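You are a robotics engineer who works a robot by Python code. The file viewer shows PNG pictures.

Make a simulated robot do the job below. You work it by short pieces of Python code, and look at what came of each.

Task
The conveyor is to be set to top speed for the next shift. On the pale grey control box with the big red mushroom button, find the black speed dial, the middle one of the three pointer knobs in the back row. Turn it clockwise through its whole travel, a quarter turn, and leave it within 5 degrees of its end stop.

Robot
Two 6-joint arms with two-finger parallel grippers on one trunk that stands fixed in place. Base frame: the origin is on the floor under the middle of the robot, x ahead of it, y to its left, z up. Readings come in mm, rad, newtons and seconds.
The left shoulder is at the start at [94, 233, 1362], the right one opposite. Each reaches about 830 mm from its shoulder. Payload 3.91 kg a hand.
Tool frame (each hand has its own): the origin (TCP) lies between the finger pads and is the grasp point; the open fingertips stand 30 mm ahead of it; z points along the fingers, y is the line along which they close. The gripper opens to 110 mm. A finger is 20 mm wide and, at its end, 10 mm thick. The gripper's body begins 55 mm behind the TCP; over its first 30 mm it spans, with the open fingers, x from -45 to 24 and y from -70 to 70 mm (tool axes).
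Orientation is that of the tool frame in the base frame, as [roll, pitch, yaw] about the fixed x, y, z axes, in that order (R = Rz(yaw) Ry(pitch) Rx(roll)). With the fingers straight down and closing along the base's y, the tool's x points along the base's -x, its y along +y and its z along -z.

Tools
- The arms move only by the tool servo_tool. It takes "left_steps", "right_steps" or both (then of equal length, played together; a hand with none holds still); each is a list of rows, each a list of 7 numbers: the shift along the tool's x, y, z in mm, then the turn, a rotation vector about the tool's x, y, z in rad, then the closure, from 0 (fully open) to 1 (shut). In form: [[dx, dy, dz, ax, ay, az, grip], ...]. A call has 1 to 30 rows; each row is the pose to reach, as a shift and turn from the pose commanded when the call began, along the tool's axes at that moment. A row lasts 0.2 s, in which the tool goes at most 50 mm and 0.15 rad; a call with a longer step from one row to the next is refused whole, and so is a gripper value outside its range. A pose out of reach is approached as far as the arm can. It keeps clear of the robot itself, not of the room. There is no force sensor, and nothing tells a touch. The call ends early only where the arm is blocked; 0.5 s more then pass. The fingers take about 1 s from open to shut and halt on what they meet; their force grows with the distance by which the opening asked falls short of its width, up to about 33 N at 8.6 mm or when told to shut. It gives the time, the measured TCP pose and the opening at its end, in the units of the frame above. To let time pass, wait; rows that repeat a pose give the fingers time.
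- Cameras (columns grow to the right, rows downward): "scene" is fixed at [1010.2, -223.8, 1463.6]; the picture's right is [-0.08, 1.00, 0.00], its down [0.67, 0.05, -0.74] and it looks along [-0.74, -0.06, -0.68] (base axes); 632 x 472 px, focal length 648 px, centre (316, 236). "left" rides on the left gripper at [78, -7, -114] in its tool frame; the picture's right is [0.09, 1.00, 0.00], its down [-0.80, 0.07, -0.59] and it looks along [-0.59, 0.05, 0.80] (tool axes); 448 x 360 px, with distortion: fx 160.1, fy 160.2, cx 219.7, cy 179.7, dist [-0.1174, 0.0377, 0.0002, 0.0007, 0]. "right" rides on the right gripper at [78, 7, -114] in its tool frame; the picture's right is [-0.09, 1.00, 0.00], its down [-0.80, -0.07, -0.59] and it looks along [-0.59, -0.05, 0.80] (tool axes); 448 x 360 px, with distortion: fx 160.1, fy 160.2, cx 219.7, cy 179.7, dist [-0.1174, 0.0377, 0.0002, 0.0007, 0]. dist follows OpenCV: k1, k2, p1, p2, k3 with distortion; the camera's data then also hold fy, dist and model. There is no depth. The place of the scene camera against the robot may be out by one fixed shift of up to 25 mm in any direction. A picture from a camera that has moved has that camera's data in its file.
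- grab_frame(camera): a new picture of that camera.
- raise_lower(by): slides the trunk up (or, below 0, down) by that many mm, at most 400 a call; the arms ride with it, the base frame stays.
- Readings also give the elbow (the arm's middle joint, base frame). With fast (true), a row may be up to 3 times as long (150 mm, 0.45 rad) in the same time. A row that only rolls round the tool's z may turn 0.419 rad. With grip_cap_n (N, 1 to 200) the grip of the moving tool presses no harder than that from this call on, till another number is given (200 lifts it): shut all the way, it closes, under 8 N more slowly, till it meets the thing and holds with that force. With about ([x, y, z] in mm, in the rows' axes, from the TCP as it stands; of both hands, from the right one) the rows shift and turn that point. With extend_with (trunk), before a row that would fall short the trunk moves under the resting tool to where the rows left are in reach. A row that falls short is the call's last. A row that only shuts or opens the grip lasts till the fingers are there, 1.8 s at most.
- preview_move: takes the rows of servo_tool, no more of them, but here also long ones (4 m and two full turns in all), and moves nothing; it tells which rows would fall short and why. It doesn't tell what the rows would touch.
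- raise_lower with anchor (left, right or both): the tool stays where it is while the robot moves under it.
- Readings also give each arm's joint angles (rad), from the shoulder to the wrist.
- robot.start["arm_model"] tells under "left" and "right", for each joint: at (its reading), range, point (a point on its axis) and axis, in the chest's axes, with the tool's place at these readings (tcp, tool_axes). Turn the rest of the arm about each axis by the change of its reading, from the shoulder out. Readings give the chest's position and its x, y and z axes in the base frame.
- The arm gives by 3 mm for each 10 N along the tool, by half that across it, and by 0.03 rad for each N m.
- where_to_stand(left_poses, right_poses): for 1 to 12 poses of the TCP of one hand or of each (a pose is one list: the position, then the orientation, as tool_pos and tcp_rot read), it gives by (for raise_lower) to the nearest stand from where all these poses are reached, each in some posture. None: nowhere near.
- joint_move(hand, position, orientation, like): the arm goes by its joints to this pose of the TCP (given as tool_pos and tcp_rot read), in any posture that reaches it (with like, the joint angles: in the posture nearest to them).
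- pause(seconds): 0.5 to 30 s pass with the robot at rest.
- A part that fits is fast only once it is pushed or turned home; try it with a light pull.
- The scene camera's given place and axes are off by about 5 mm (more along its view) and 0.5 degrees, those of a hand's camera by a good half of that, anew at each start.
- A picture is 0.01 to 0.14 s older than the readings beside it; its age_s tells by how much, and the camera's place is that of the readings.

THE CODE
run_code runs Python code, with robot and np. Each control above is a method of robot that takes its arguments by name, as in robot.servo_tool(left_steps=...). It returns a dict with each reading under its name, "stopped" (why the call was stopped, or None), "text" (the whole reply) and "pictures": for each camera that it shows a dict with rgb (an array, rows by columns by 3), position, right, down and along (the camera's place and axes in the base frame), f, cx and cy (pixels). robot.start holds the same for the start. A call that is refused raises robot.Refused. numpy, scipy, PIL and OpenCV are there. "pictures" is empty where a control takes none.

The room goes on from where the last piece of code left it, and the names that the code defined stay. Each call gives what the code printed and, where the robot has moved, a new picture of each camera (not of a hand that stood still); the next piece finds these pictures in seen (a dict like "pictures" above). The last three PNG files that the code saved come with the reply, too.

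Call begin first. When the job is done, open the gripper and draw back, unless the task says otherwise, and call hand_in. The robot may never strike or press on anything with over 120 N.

Request:
begin()

```text
The code runs in /workdir/runs/start0.
t: 0.0
left_tool_pos: [597.7, -46.2, 979.2]
left_tcp_rot: [3.139, -0.002, -3.141]
left_width: 110.2
left_joint angles: [0.902, -0.347, 0.0, 0.826, -0.134, -1.696, 0.445]
left_elbow: [334.2, 80.0, 1155.5]
right_tool_pos: [348.1, -464.8, 1058.7]
right_tcp_rot: [3.139, -0.001, 3.14]
right_width: 109.8
right_joint angles: [-0.126, 1.262, 0.0, 2.07, 1.241, -1.606, 0.443]
right_elbow: [73.5, -573.3, 1248.6]
trunk travel left (down, up): [-850.0, 90.0]
chest position: [5.6, -5.6, 1354.3]
chest axes: [[1.0, 0.0002, -0.0035], [-0.0002, 1.0, 0.0027], [0.0035, -0.0027, 1.0]]
at 0 s; pictures: scene, right, left
```

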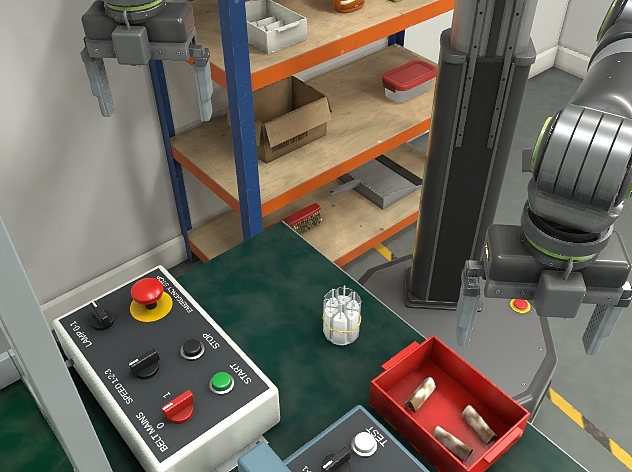

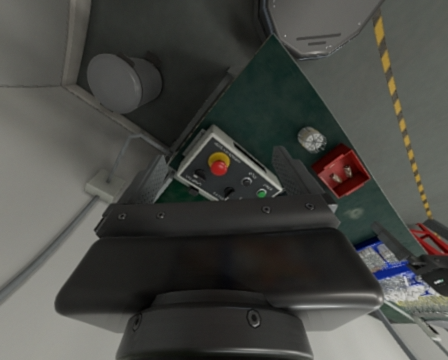

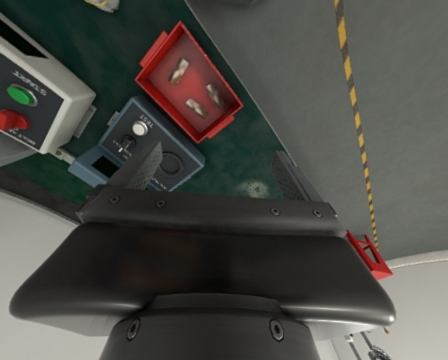

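```python
from PIL import Image
import cv2
print(robot.start.keys())
for k,v in robot.start['pictures'].items():
    print(k,{a:b for a,b in v.items() if a!='rgb'})
print(robot.start['arm_model'])
P=robot.start['pictures']
def crop(p,box,s,name):
    im=Image.fromarray(p['rgb']).crop(box)
    im=im.resize((im.width*s,im.height*s),Image.LANCZOS); im.save(name)
crop(P['scene'],(40,250,300,472),4,'a.png')
crop(P['right'],(150,100,310,220),6,'b.png')
```

```text
dict_keys(['stopped', 'text', 't', 'left_tool_pos', 'left_tcp_rot', 'left_width', 'left_joint angles', 'left_elbow', 'right_tool_pos', 'right_tcp_rot', 'right_width', 'right_joint angles', 'right_elbow', 'trunk travel left (down, up)', 'chest position', 'chest axes', 'pictures', 'arm_model'])
scene {'position': array([1010.2, -223.8, 1463.6]), 'right': array([-0.0809,  0.9967,  0.    ]), 'down': array([ 0.673 ,  0.0546, -0.7376]), 'along': array([-0.7352, -0.0597, -0.6752]), 'f': 648.4, 'cx': 316.0, 'cy': 236.0, 'age_s': 0.067}
right {'position': array([ 270.1, -457.7, 1172.4]), 'right': array([0.0885, 0.9961, 0.0026]), 'down': array([ 0.8023, -0.0729,  0.5925]), 'along': array([ 0.5904, -0.0504, -0.8056]), 'f': 160.1, 'cx': 219.7, 'cy': 179.7, 'fy': 160.2, 'dist': array([-0.1174,  0.0377,  0.0002,  0.0007,  0.    ]), 'model': 'radial', 'age_s': 0.028}
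left {'position': array([ 521.3,  -54.8, 1093.2]), 'right': array([-0.0884,  0.9961,  0.0023]), 'down': array([0.8024, 0.0699, 0.5928]), 'along': array([ 0.5903,  0.0542, -0.8054]), 'f': 160.1, 'cx': 219.7, 'cy': 179.7, 'fy': 160.2, 'dist': array([-0.1174,  0.0377,  0.0002,  0.0007,  0.    ]), 'model': 'radial', 'age_s': 0.046}
{'left': {'at': [0.90216, -0.3468, 0.0, 0.82572, -0.13439, -1.69646, 0.44436], 'range': [[-1.15192, 2.96706], [-0.40143, 2.56563], [0.0, 0.0], [0.03491, 2.51327], [-2.86234, 2.86234], [-2.00713, 2.00713], [-3.00197, 3.00197]], 'point': [[75.2, 168.7, 0.0], [88.8, 237.1, 6.2], [157.2, 193.1, -60.2], [329.1, 86.5, -199.8], [413.3, 43.4, -207.2], [589.9, -40.5, -181.2], [590.2, -40.7, -236.2]], 'axis': [[0.0009, -0.9696, -0.2447], [0.6172, -0.192, 0.763], [0.0, 0.0, 0.0], [-0.4415, -0.8872, 0.1338], [-0.8952, 0.4255, -0.1321], [-0.4294, -0.9031, 0.001], [-0.0056, 0.0038, 1.0]], 'slides': [False, False, False, False, False, False, False], 'tcp': [591.0, -41.2, -371.2], 'tool_axes': [[-1.0, -0.0004, -0.0056], [-0.0004, 1.0, -0.0038], [0.0056, -0.0038, -1.0]]}, 'right': {'at': [-0.12636, 1.26152, 0.0, 2.06996, 1.2411, -1.60605, 0.44331], 'range': [[-1.15192, 2.96706], [-0.40143, 2.56563], [0.0, 0.0], [0.03491, 2.51327], [-2.86234, 2.86234], [-2.00713, 2.00713], [-3.00197, 3.00197]], 'point': [[75.2, -161.3, 0.9], [73.0, -231.2, 1.2], [66.1, -331.2, -30.1], [69.8, -565.2, -105.4], [162.0, -542.5, -108.2], [340.0, -458.0, -100.6], [340.3, -458.2, -155.6]], 'axis': [[-0.0009, -0.9682, 0.2501], [-0.9925, 0.0315, 0.1185], [0.0, 0.0, 0.0], [0.1035, -0.3035, 0.9472], [0.9029, 0.4282, 0.0386], [0.4283, -0.9036, 0.0056], [0.0054, -0.0036, -1.0]], 'slides': [False, False, False, False, False, False, False], 'tcp': [341.0, -458.7, -290.6], 'tool_axes': [[-1.0, 0.0007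, -0.0054], [0.0008, 1.0, -0.0036], [0.0054, -0.0036, -1.0]]}}
at 0 s; pictures: a.png, b.png
```

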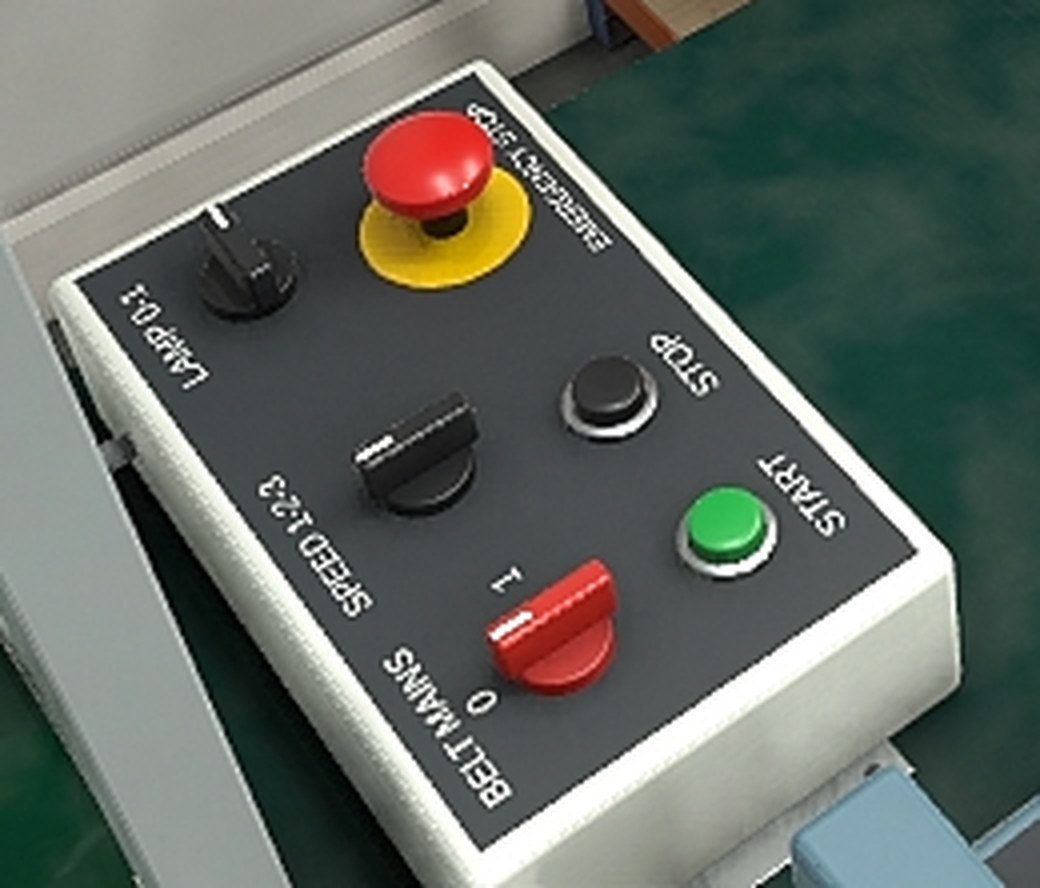

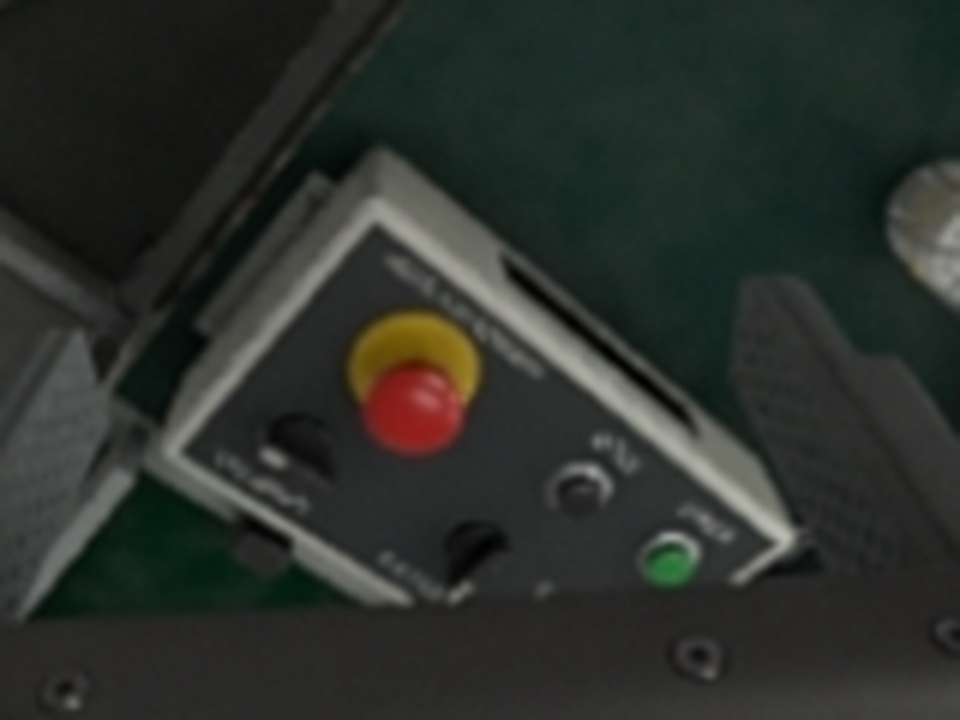

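```python
from scipy.spatial.transform import Rotation as Rot
def ray(p,uv):
    u,v=uv
    if 'dist' in p:
        K=np.array([[p['f'],0,p['cx']],[0,p['fy'],p['cy']],[0,0,1]])
        x,y=cv2.undistortPointsIter(np.array([[[u,v]]],float),K,np.array(p['dist']),None,None,(3,100,1e-9))[0,0]
    else:
        x,y=(u-p['cx'])/p['f'],(v-p['cy'])/p['f']
    d=x*np.array(p['right'])+y*np.array(p['down'])+np.array(p['along'])
    return np.array(p['position'],float),d/np.linalg.norm(d)
def tri(obs):
    A=np.zeros((3,3));b=np.zeros(3);rs=[]
    for p,uv in obs:
        o,d=ray(p,uv);M=np.eye(3)-np.outer(d,d);A+=M;b+=M@o;rs.append((o,M))
    X=np.linalg.solve(A,b)
    return X,[round(float(np.linalg.norm(M@(X-o))),1) for o,M in rs]
def proj(p,X):
    X=np.atleast_2d(X)-np.array(p['position'])
    c=np.stack([X@p['right'],X@p['down'],X@p['along']],1)
    x=c[:,0]/c[:,2];y=c[:,1]/c[:,2]
    if 'dist' in p:
        k1,k2,p1,p2,k3=p['dist'];r2=x*x+y*y;s=1+k1*r2+k2*r2*r2
        x,y=x*s+2*p1*x*y+p2*(r2+2*x*x),y*s+p1*(r2+2*y*y)+2*p2*x*y
    return np.stack([p['f']*x+p['cx'],p.get('fy',p['f'])*y+p['cy']],1)
def onz(p,uv,z):
    o,d=ray(p,uv);return o+d*(z-o[2])/d[2]
S=lambda x,y:(40+x/4-.5,250+y/4-.5)
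Rr=lambda x,y:(150+x/6-.5,100+y/6-.5)
np.set_printoptions(precision=3,suppress=True)
for n,a,b in [('mush',(430,160),(415,408)),('green',(727,522),(668,565)),('stop',(608,388),(578,492)),('c1',(477,70),(377,220)),('c2',(75,283),(178,457)),('c3',(920,550),(783,542)),('yellow',(445,222),(415,367)),('lampmark',(216,215),(273,458)),('spmark',(375,446),(460,594))]:
    print(n,tri([(P['scene'],S(*a)),(P['right'],Rr(*b))]))
print(tri([(P['scene'],S(727,522)),(P['left'],(20,93))]))
print(tri([(P['right'],Rr(668,565)),(P['left'],(20,93))]))
crop(P['left'],(0,0,224,200),4,'a.png')
crop(P['scene'],(0,0,632,472),2,'b.png')
crop(P['right'],(0,0,448,360),3,'c.png')
```

```text
mush (array([ 467.279, -479.922,  857.   ]), [3.3, 3.3])
green (array([ 578.616, -368.015,  833.098]), [1.0, 1.0])
stop (array([ 532.602, -412.207,  831.99 ]), [2.3, 2.3])
c1 (array([ 400.479, -487.485,  829.97 ]), [2.7, 2.7])
c2 (array([ 502.416, -589.744,  826.501]), [4.3, 4.3])
c3 (array([ 577.318, -311.473,  824.491]), [1.9, 1.9])
yellow (array([ 466.481, -480.257,  826.583]), [3.7, 3.7])
lampmark (array([ 490.633, -541.861,  850.439]), [4.5, 4.5])
spmark (array([ 572.756, -468.586,  850.139]), [2.8, 2.8])
(array([ 575.407, -369.152,  824.07 ]), [2.7, 2.7])
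(array([ 578.843, -364.923,  827.845]), [3.4, 3.4])
at 0 s; pictures: a.png, b.png, c.png
```

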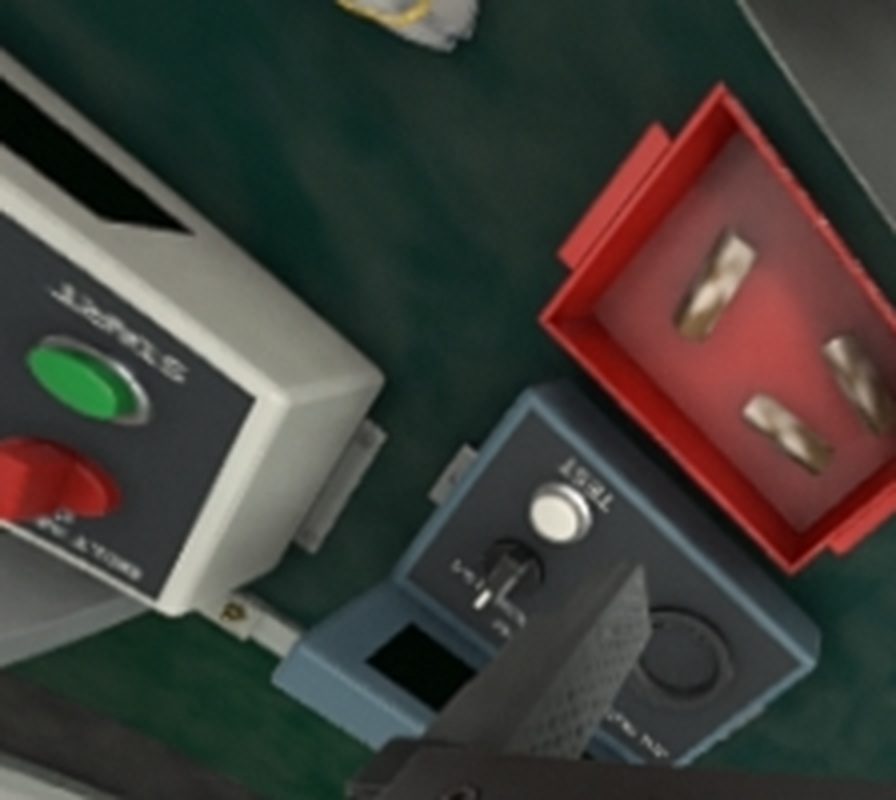

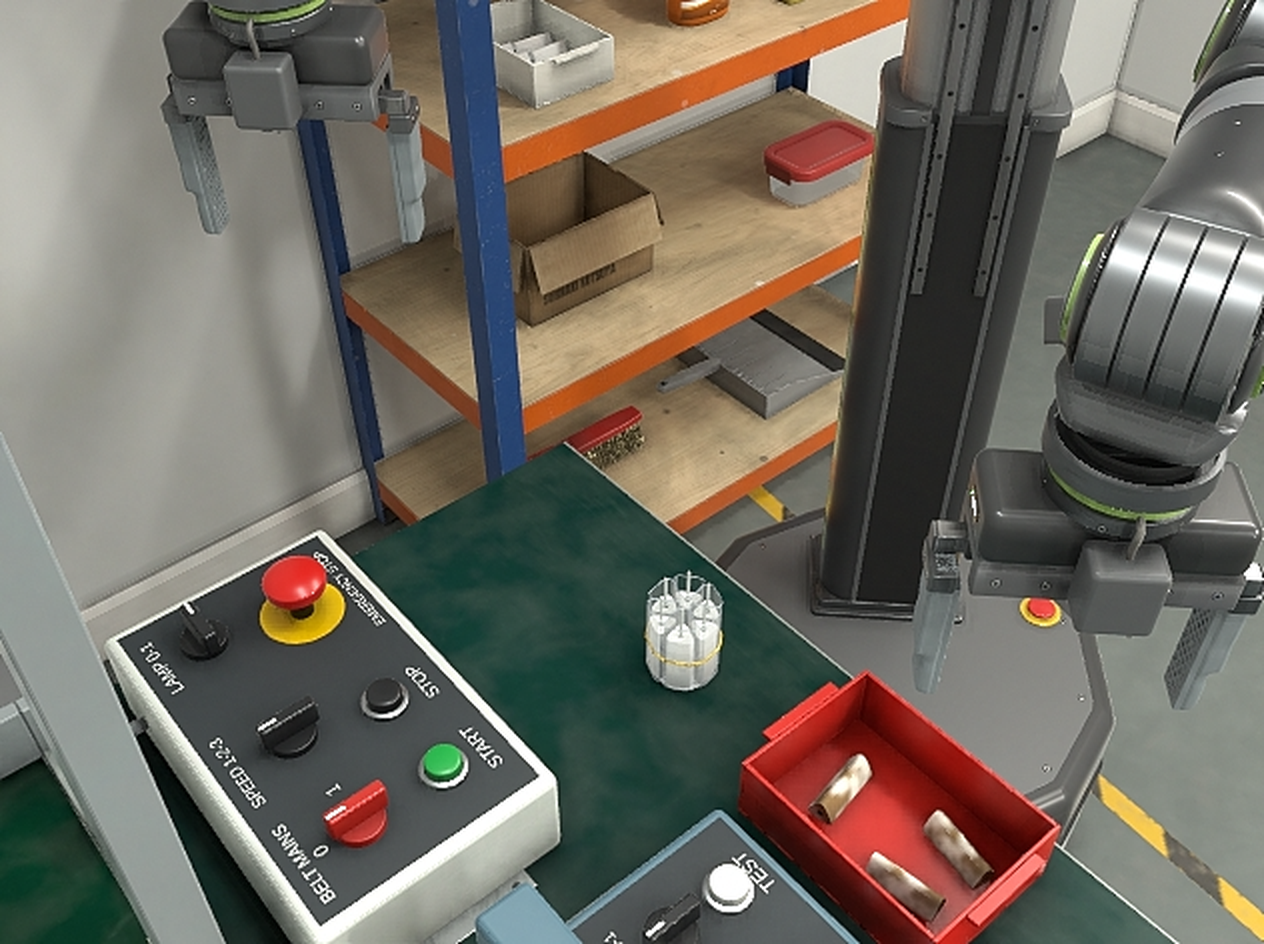

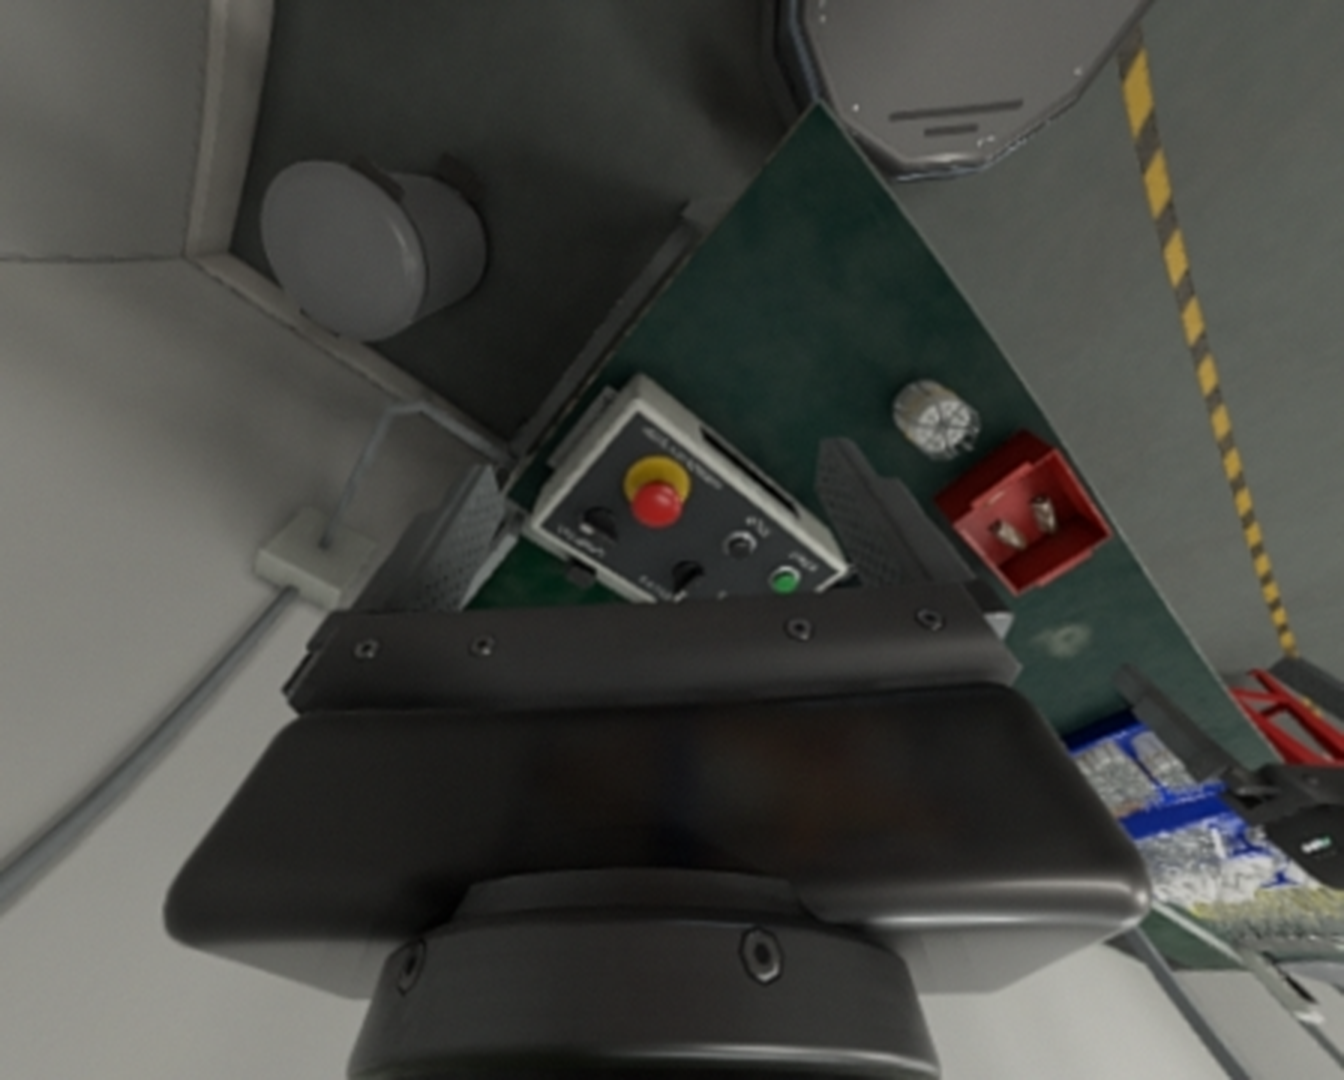

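```python
st=dict(robot.start)
def pose(h='right'):
    return np.array(st[h+'_tool_pos'],float),Rot.from_euler('xyz',st[h+'_tcp_rot'])
def rows_to(p1,R1,grip,h='right',v=30,w=0.12,n=None):
    p0,R0=pose(h)
    d=R0.inv().apply(np.array(p1,float)-p0);r=(R0.inv()*R1).as_rotvec()
    n=n or int(max(1,np.ceil(np.linalg.norm(d)/v),np.ceil(np.linalg.norm(r)/w)))
    return [list(map(float,list(d*i/n)+list(r*i/n)+[grip])) for i in range(1,n+1)]
def show(h='right'):
    p,R=pose(h);print('t',st['t'],'stopped',st['stopped'],p,np.degrees(st[h+'_tcp_rot']),'w',st[h+'_width'],'q',st[h+'_joint angles'],'elbow',st[h+'_elbow'])
def servo(rows,h='right',**k):
    r=robot.servo_tool(**{h+'_steps':rows},**k);st.update(r);show(h);return r
def go(p1,R1,grip,h='right',v=30,w=0.12,**k):
    return servo(rows_to(p1,R1,grip,h,v,w),h,**k)
def down(yaw,tilt=0):
    # camera looks toward azimuth yaw; tilt leans fingers toward this azimuth
    return Rot.from_euler('z',yaw,degrees=True)*Rot.from_euler('y',-tilt,degrees=True)*Rot.from_euler('xyz',[np.pi,0,np.pi])
print(down(0,30).as_matrix())
rows=rows_to([400,-440,1080],down(0,35),0)
print(robot.preview_move(right_steps=rows)['text'])
r=servo(rows)
V1=r['pictures']
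crop(V1['right'],(0,0,448,360),3,'a.png')
```

```text
[[-0.866  0.     0.5  ]
 [ 0.     1.     0.   ]
 [-0.5    0.    -0.866]]
every row is in reach
t 2.4 stopped None [ 399.6 -436.8 1081.9] [-179.966   35.065  179.966] w 109.8 q [-0.368, 1.395, 0.0, 2.26, 0.798, -0.915, 0.775] elbow [37.9, -578.5, 1296.5]
Traceback (most recent call last):
  File "code3", line 24, in <module>
    crop(V1['right'],(0,0,448,360),3,'a.png')
         ~~^^^^^^^^^
KeyError: 'right'
at 2 s; pictures: scene, right
```

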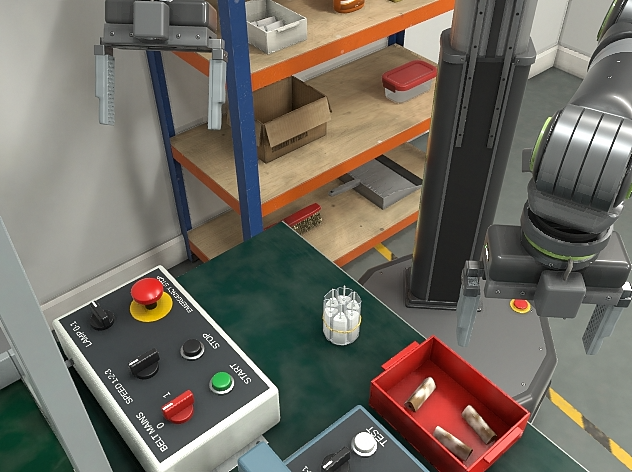

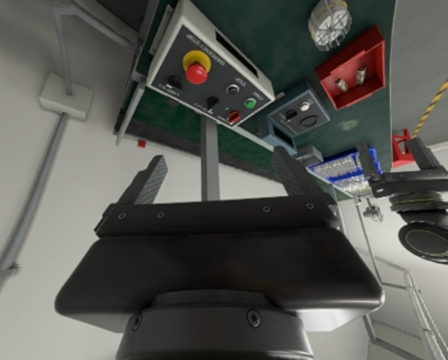

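```python
V1=dict(seen)
crop(V1['right'],(100,0,340,220),5,'a.png')
print({a:b for a,b in V1['right'].items() if a!='rgb'})
def azline(p,uv):
    o,d=ray(p,uv);return o[:2],d[:2]/np.linalg.norm(d[:2])
def inter(a,b):
    t=np.linalg.solve(np.c_[a[1],-b[1]],b[0]-a[0]);return a[0]+t[0]*a[1]
for su in [(25,380),(45,380),(75,380)]:
  for ru in [(201,160),(209,160),(218,160)]:
    print(su,ru,inter(azline(P['scene'],su),azline(V1['right'],ru)))
```

```text
{'position': array([ 269.7, -431.6, 1129.5]), 'right': array([0.073, 0.996, 0.05 ]), 'down': array([ 0.314, -0.071,  0.947]), 'along': array([ 0.946, -0.054, -0.318]), 'f': 160.1, 'cx': 219.7, 'cy': 179.7, 'fy': 160.2, 'dist': array([-0.117,  0.038,  0.   ,  0.001,  0.   ]), 'model': 'radial', 'age_s': 0.029}
(25, 380) (201, 160) [ 694.612 -508.061]
(25, 380) (209, 160) [ 717.904 -487.082]
(25, 380) (218, 160) [ 747.006 -460.868]
(45, 380) (201, 160) [ 676.134 -504.736]
(45, 380) (209, 160) [ 699.793 -484.84 ]
(45, 380) (218, 160) [ 729.57  -459.799]
(75, 380) (201, 160) [ 644.365 -499.019]
(75, 380) (209, 160) [ 668.382 -480.951]
(75, 380) (218, 160) [ 698.992 -457.924]
at 2 s; pictures: a.png
```

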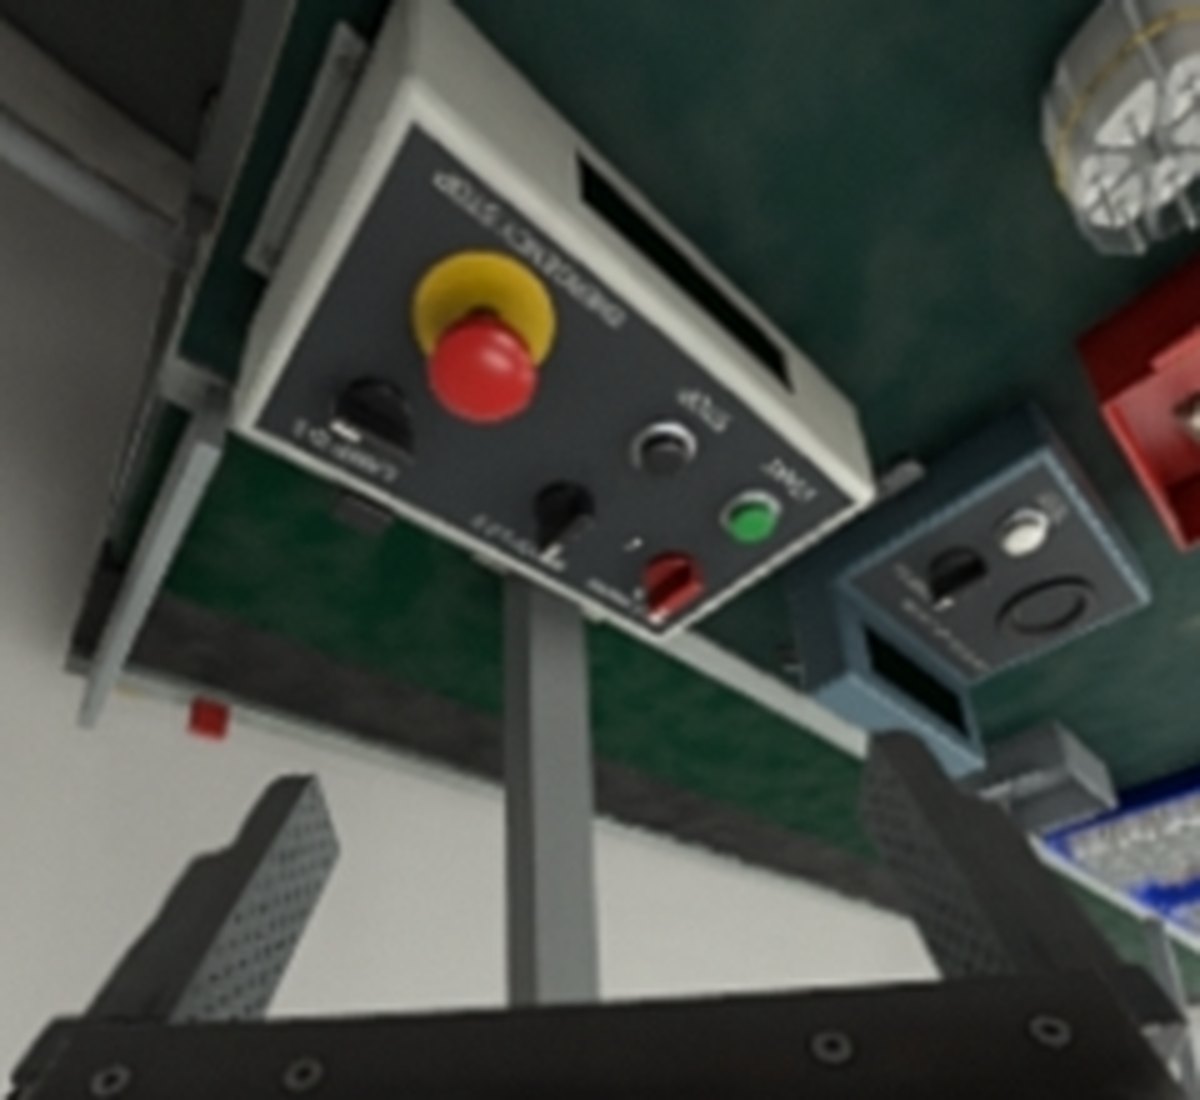

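```python
def prev(poses,h='right'):
    p0,R0=pose(h);rows=[]
    for p1,R1 in poses:
        rows.append(list(map(float,list(R0.inv().apply(np.array(p1,float)-p0))+list((R0.inv()*R1).as_rotvec())+[0.6])))
    print(robot.preview_move(**{h+'_steps':rows})['text'])
prev([([520,-420,960],down(-45)),([563,-459,930],down(-45)),([563,-459,862],down(-45)),([563,-459,862],down(-90)),([563,-459,862],down(-140))])
r=go([520,-420,960],down(-45),0.0)
V2={k:robot.grab_frame(camera=k)['pictures'][k] for k in ['scene','right']}
crop(V2['right'],(120,60,340,220),5,'a.png')
```

```text
every row is in reach
t 4.7 stopped None [ 517.5 -422.2  959.2] [179.794  -0.172 134.932] w 109.8 q [0.38, 0.576, 0.0, 1.447, 0.574, -1.831, 0.813] elbow [229.5, -420.0, 1094.6]
at 5 s; pictures: scene, right, a.png
```

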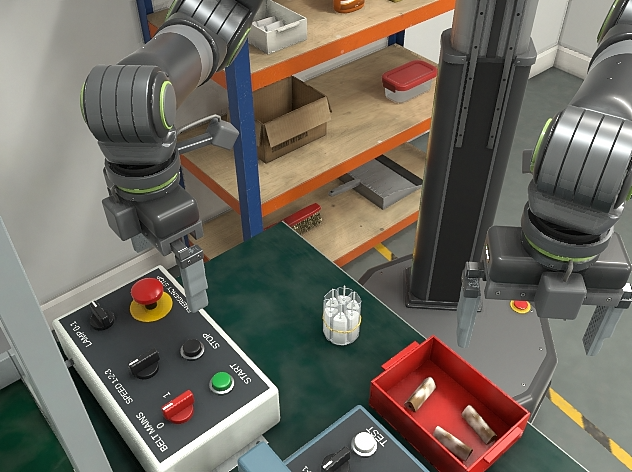

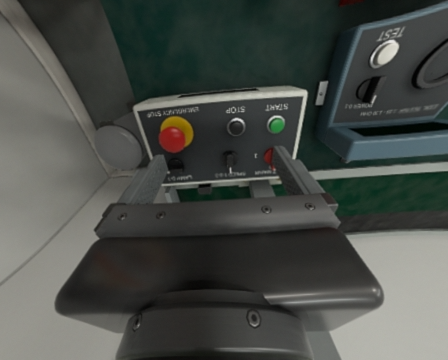

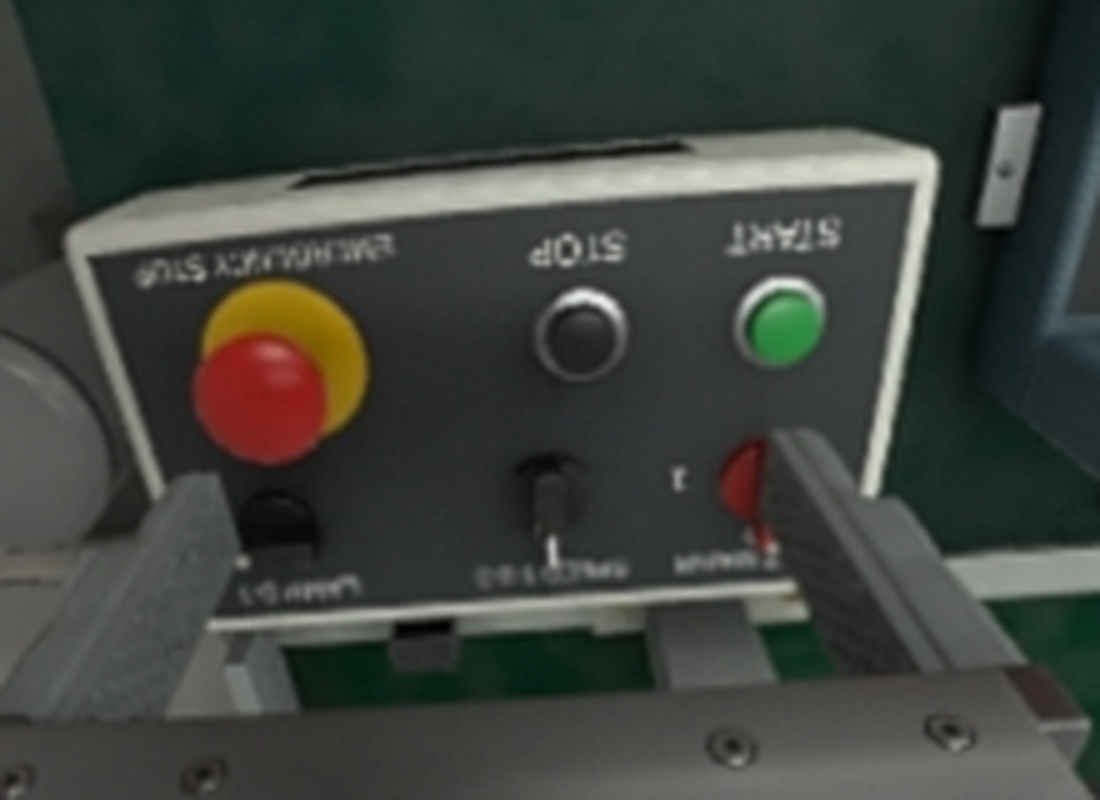

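```python
def snap():
    d={k:robot.grab_frame(camera=k)['pictures'][k] for k in ['scene','right']}
    d['pose']=pose();return d
def enh(p,box,s,name,g=0.6):
    a=(255*(p['rgb']/255.)**g).astype(np.uint8)
    im=Image.fromarray(a).crop(box);im=im.resize((im.width*s,im.height*s),Image.BICUBIC);im.save(name)
r=go([563,-459,930],down(-45),0.55)
robot.pause(seconds=0.7)
V3=snap()
r=go([563,-459,900],down(-45),0.55)
st.update(robot.pause(seconds=0.7));show()
V4=snap()
enh(V3['right'],(160,70,300,190),8,'a.png')
enh(V4['right'],(160,70,300,190),8,'b.png')
enh(V4['scene'],(90,280,230,430),7,'c.png')
```

```text
t 6.5 stopped None [ 565.4 -458.5  931.4] [-179.565    0.     135.447] w 49.7 q [0.534, 0.562, 0.0, 1.072, 0.51, -1.66, 0.648] elbow [277.2, -406.4, 1116.6]
t 8.2 stopped None [ 563.3 -458.7  898.3] [-179.966    0.229  134.989] w 49.7 q [0.52, 0.538, 0.0, 0.995, 0.492, -1.566, 0.628] elbow [273.0, -397.8, 1108.2]
t 8.9 stopped None [ 563.3 -458.8  898.4] [-179.851    0.229  134.989] w 49.7 q [0.52, 0.538, 0.0, 0.995, 0.492, -1.567, 0.628] elbow [273.0, -397.8, 1108.2]
at 9 s; pictures: scene, right, a.png, b.png, c.png
```

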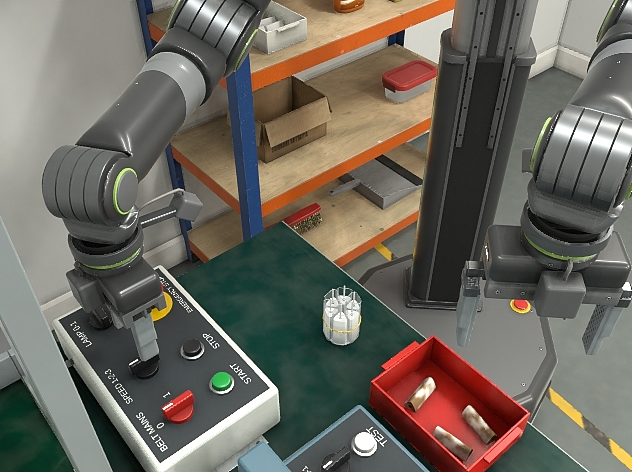

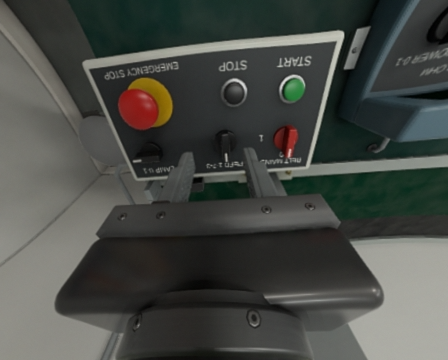

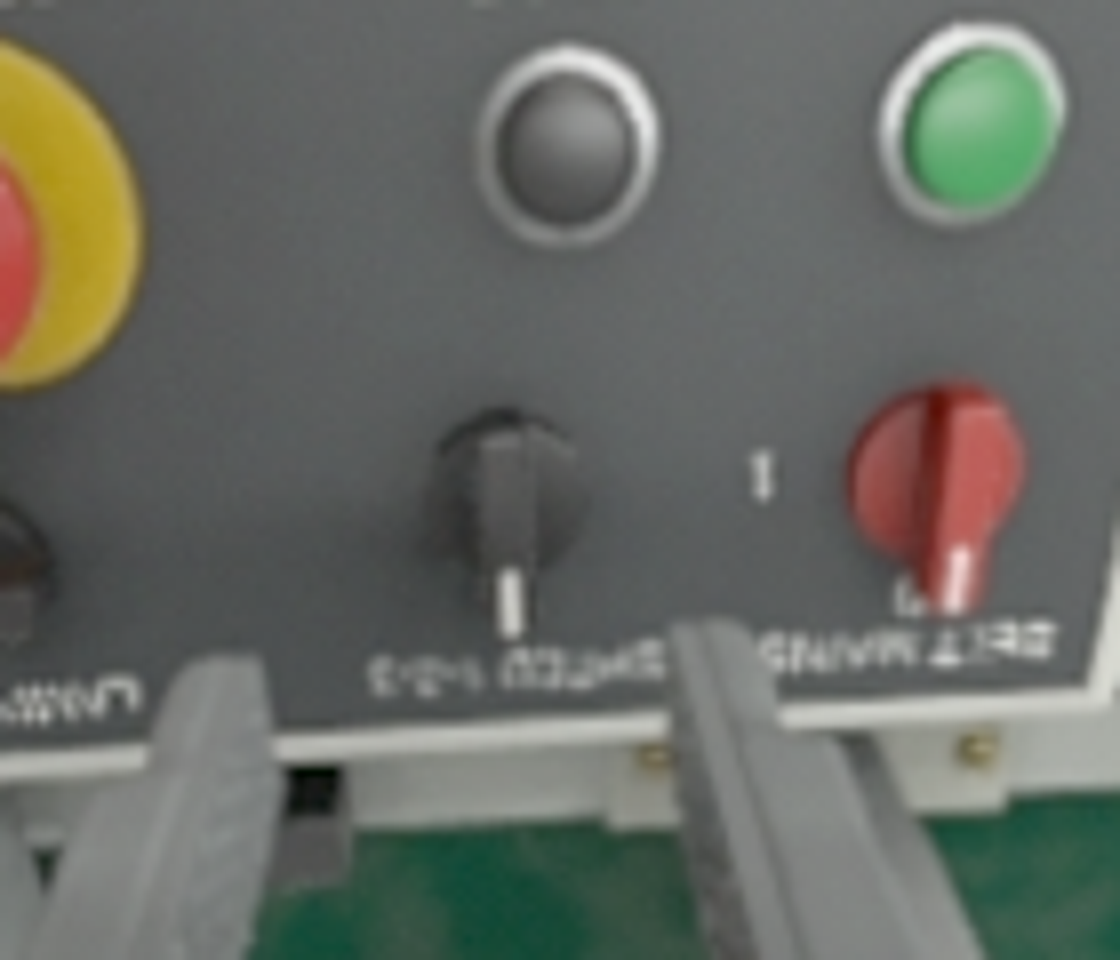

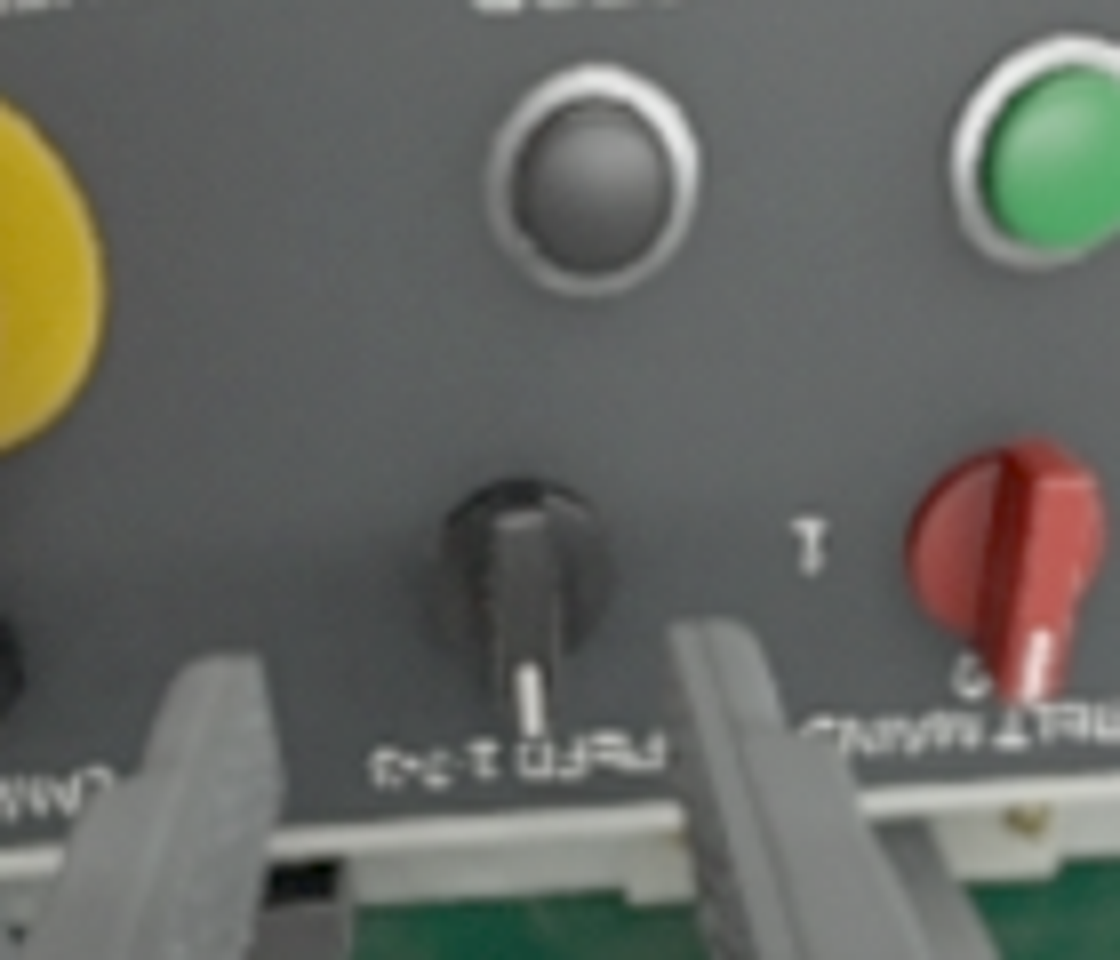

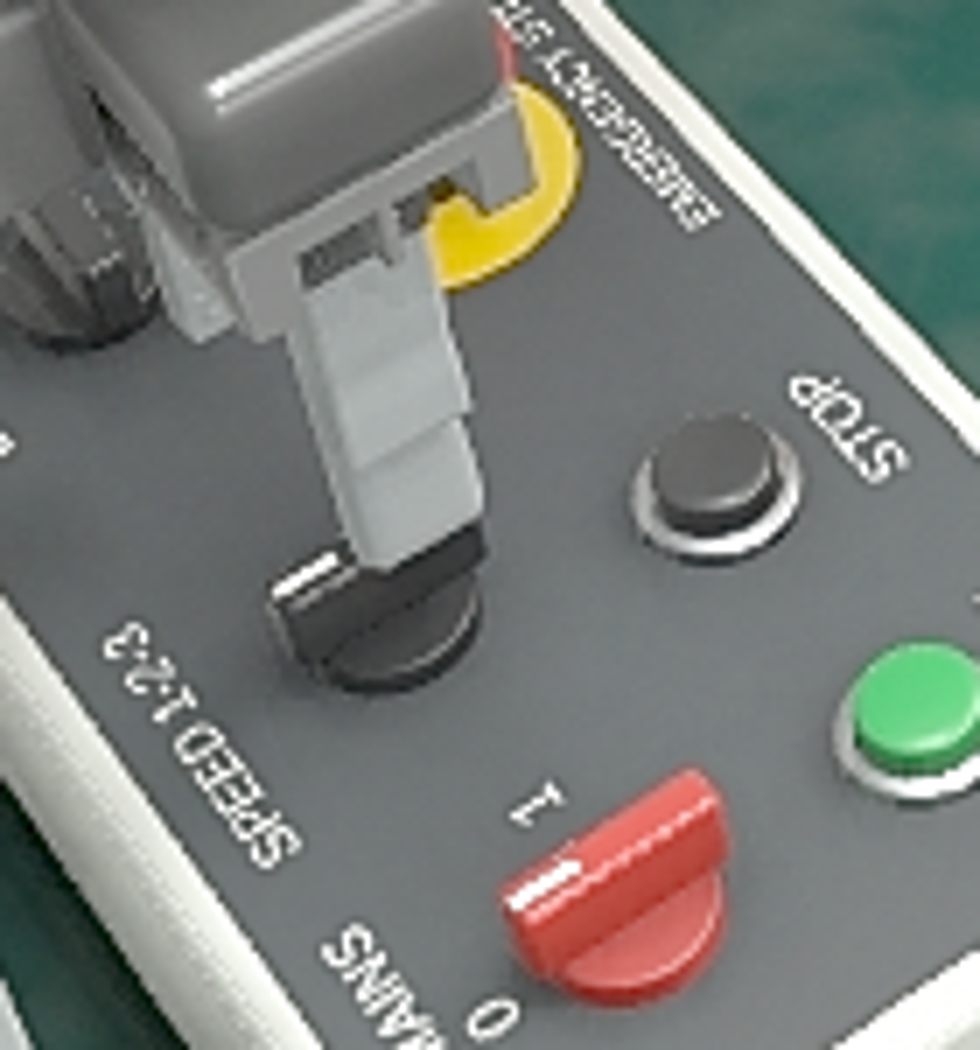

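```python
C2=lambda x,y:(120+x/5-.5,60+y/5-.5)
C8=lambda x,y:(160+x/8-.5,70+y/8-.5)
C1=lambda x,y:(100+x/5-.5,y/5-.5)
# post edges
for n,uv in [('L',(648,640)),('mid',(668,680)),('R',(775,680))]:
  for m,uv1 in [('L',(507,900)),('mid',(536,900)),('R',(597,900))]:
    print(n,m,inter(azline(V2['right'],C2(*uv)),azline(V1['right'],C1(*uv1))))
print('mark',tri([(V3['right'],C8(511,602)),(V4['right'],C8(529,700)),(V2['right'],C2(552,550)),(P['right'],Rr(460,594))]))
print('stop',tri([(V3['right'],C8(566,150)),(V4['right'],C8(594,186)),(V2['right'],C2(581,338)),(P['right'],Rr(578,492)),(V1['right'],C1(662,455))]))
print('1',tri([(V3['right'],C8(763,476)),(V4['right'],C8(812,545)),(V2['right'],C2(679,478)),(V1['right'],C1(633,543))]))
# fingertip check
p,R=V4['pose']
for y in (-24.85,24.85):
  for x in (-10,10):
    print(x,y,(proj(V4['right'],p+R.apply([x,y,30]))[0]-[160,70]+.5)*8)
```

```text
L L [ 686.254 -507.5  ]
L mid [ 655.005 -486.758]
L R [ 603.02  -452.252]
mid L [ 698.8   -509.786]
mid mid [ 664.914 -488.176]
mid R [ 609.179 -452.633]
R L [ 919.611 -550.019]
R mid [ 826.425 -511.297]
R R [ 698.58  -458.172]
mark (array([ 576.69 , -464.055,  841.401]), [0.4, 0.9, 2.1, 3.0])
stop (array([ 538.398, -407.248,  825.541]), [0.3, 1.6, 2.0, 2.2, 2.8])
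1 (array([ 600.318, -422.459,  820.435]), [0.8, 0.6, 2.1, 1.6])
-10 -24.85 [296.579 801.26 ]
10 -24.85 [268.84  665.826]
-10 24.85 [673.247 772.008]
10 24.85 [672.341 632.148]
at 9 s; pictures: none, as the robot has not moved
```

```python
def settle():
    st.update(robot.pause(seconds=0.6));show()
go([565,-456,905],down(-90),0.55,w=0.15);settle();V5=snap()
go([565,-456,905],down(-135),0.55,w=0.15);settle();V6=snap()
enh(V5['right'],(160,70,300,190),8,'a.png')
enh(V6['right'],(160,70,300,190),8,'b.png')
enh(V6['scene'],(90,280,230,430),7,'c.png')
```

```text
t 10.5 stopped None [ 563.2 -457.   905.2] [179.966  -0.458  89.782] w 49.7 q [0.524, 0.543, 0.0, 1.012, 0.506, -1.588, 1.421] elbow [272.6, -402.9, 1112.7]
t 11.1 stopped None [ 562.9 -457.1  905.2] [179.966  -0.458  89.897] w 49.7 q [0.522, 0.543, 0.0, 1.012, 0.506, -1.588, 1.417] elbow [272.6, -402.9, 1112.7]
t 12.6 stopped None [ 565.8 -456.1  904.8] [179.909   0.     44.863] w 49.7 q [0.527, 0.538, 0.0, 1.011, 0.492, -1.588, 2.208] elbow [274.8, -397.9, 1109.4]
t 13.2 stopped None [ 565.9 -456.1  904.9] [179.909  -0.057  45.092] w 49.7 q [0.527, 0.538, 0.0, 1.011, 0.492, -1.588, 2.204] elbow [274.8, -397.9, 1109.4]
at 13 s; pictures: scene, right, a.png, b.png, c.png
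```

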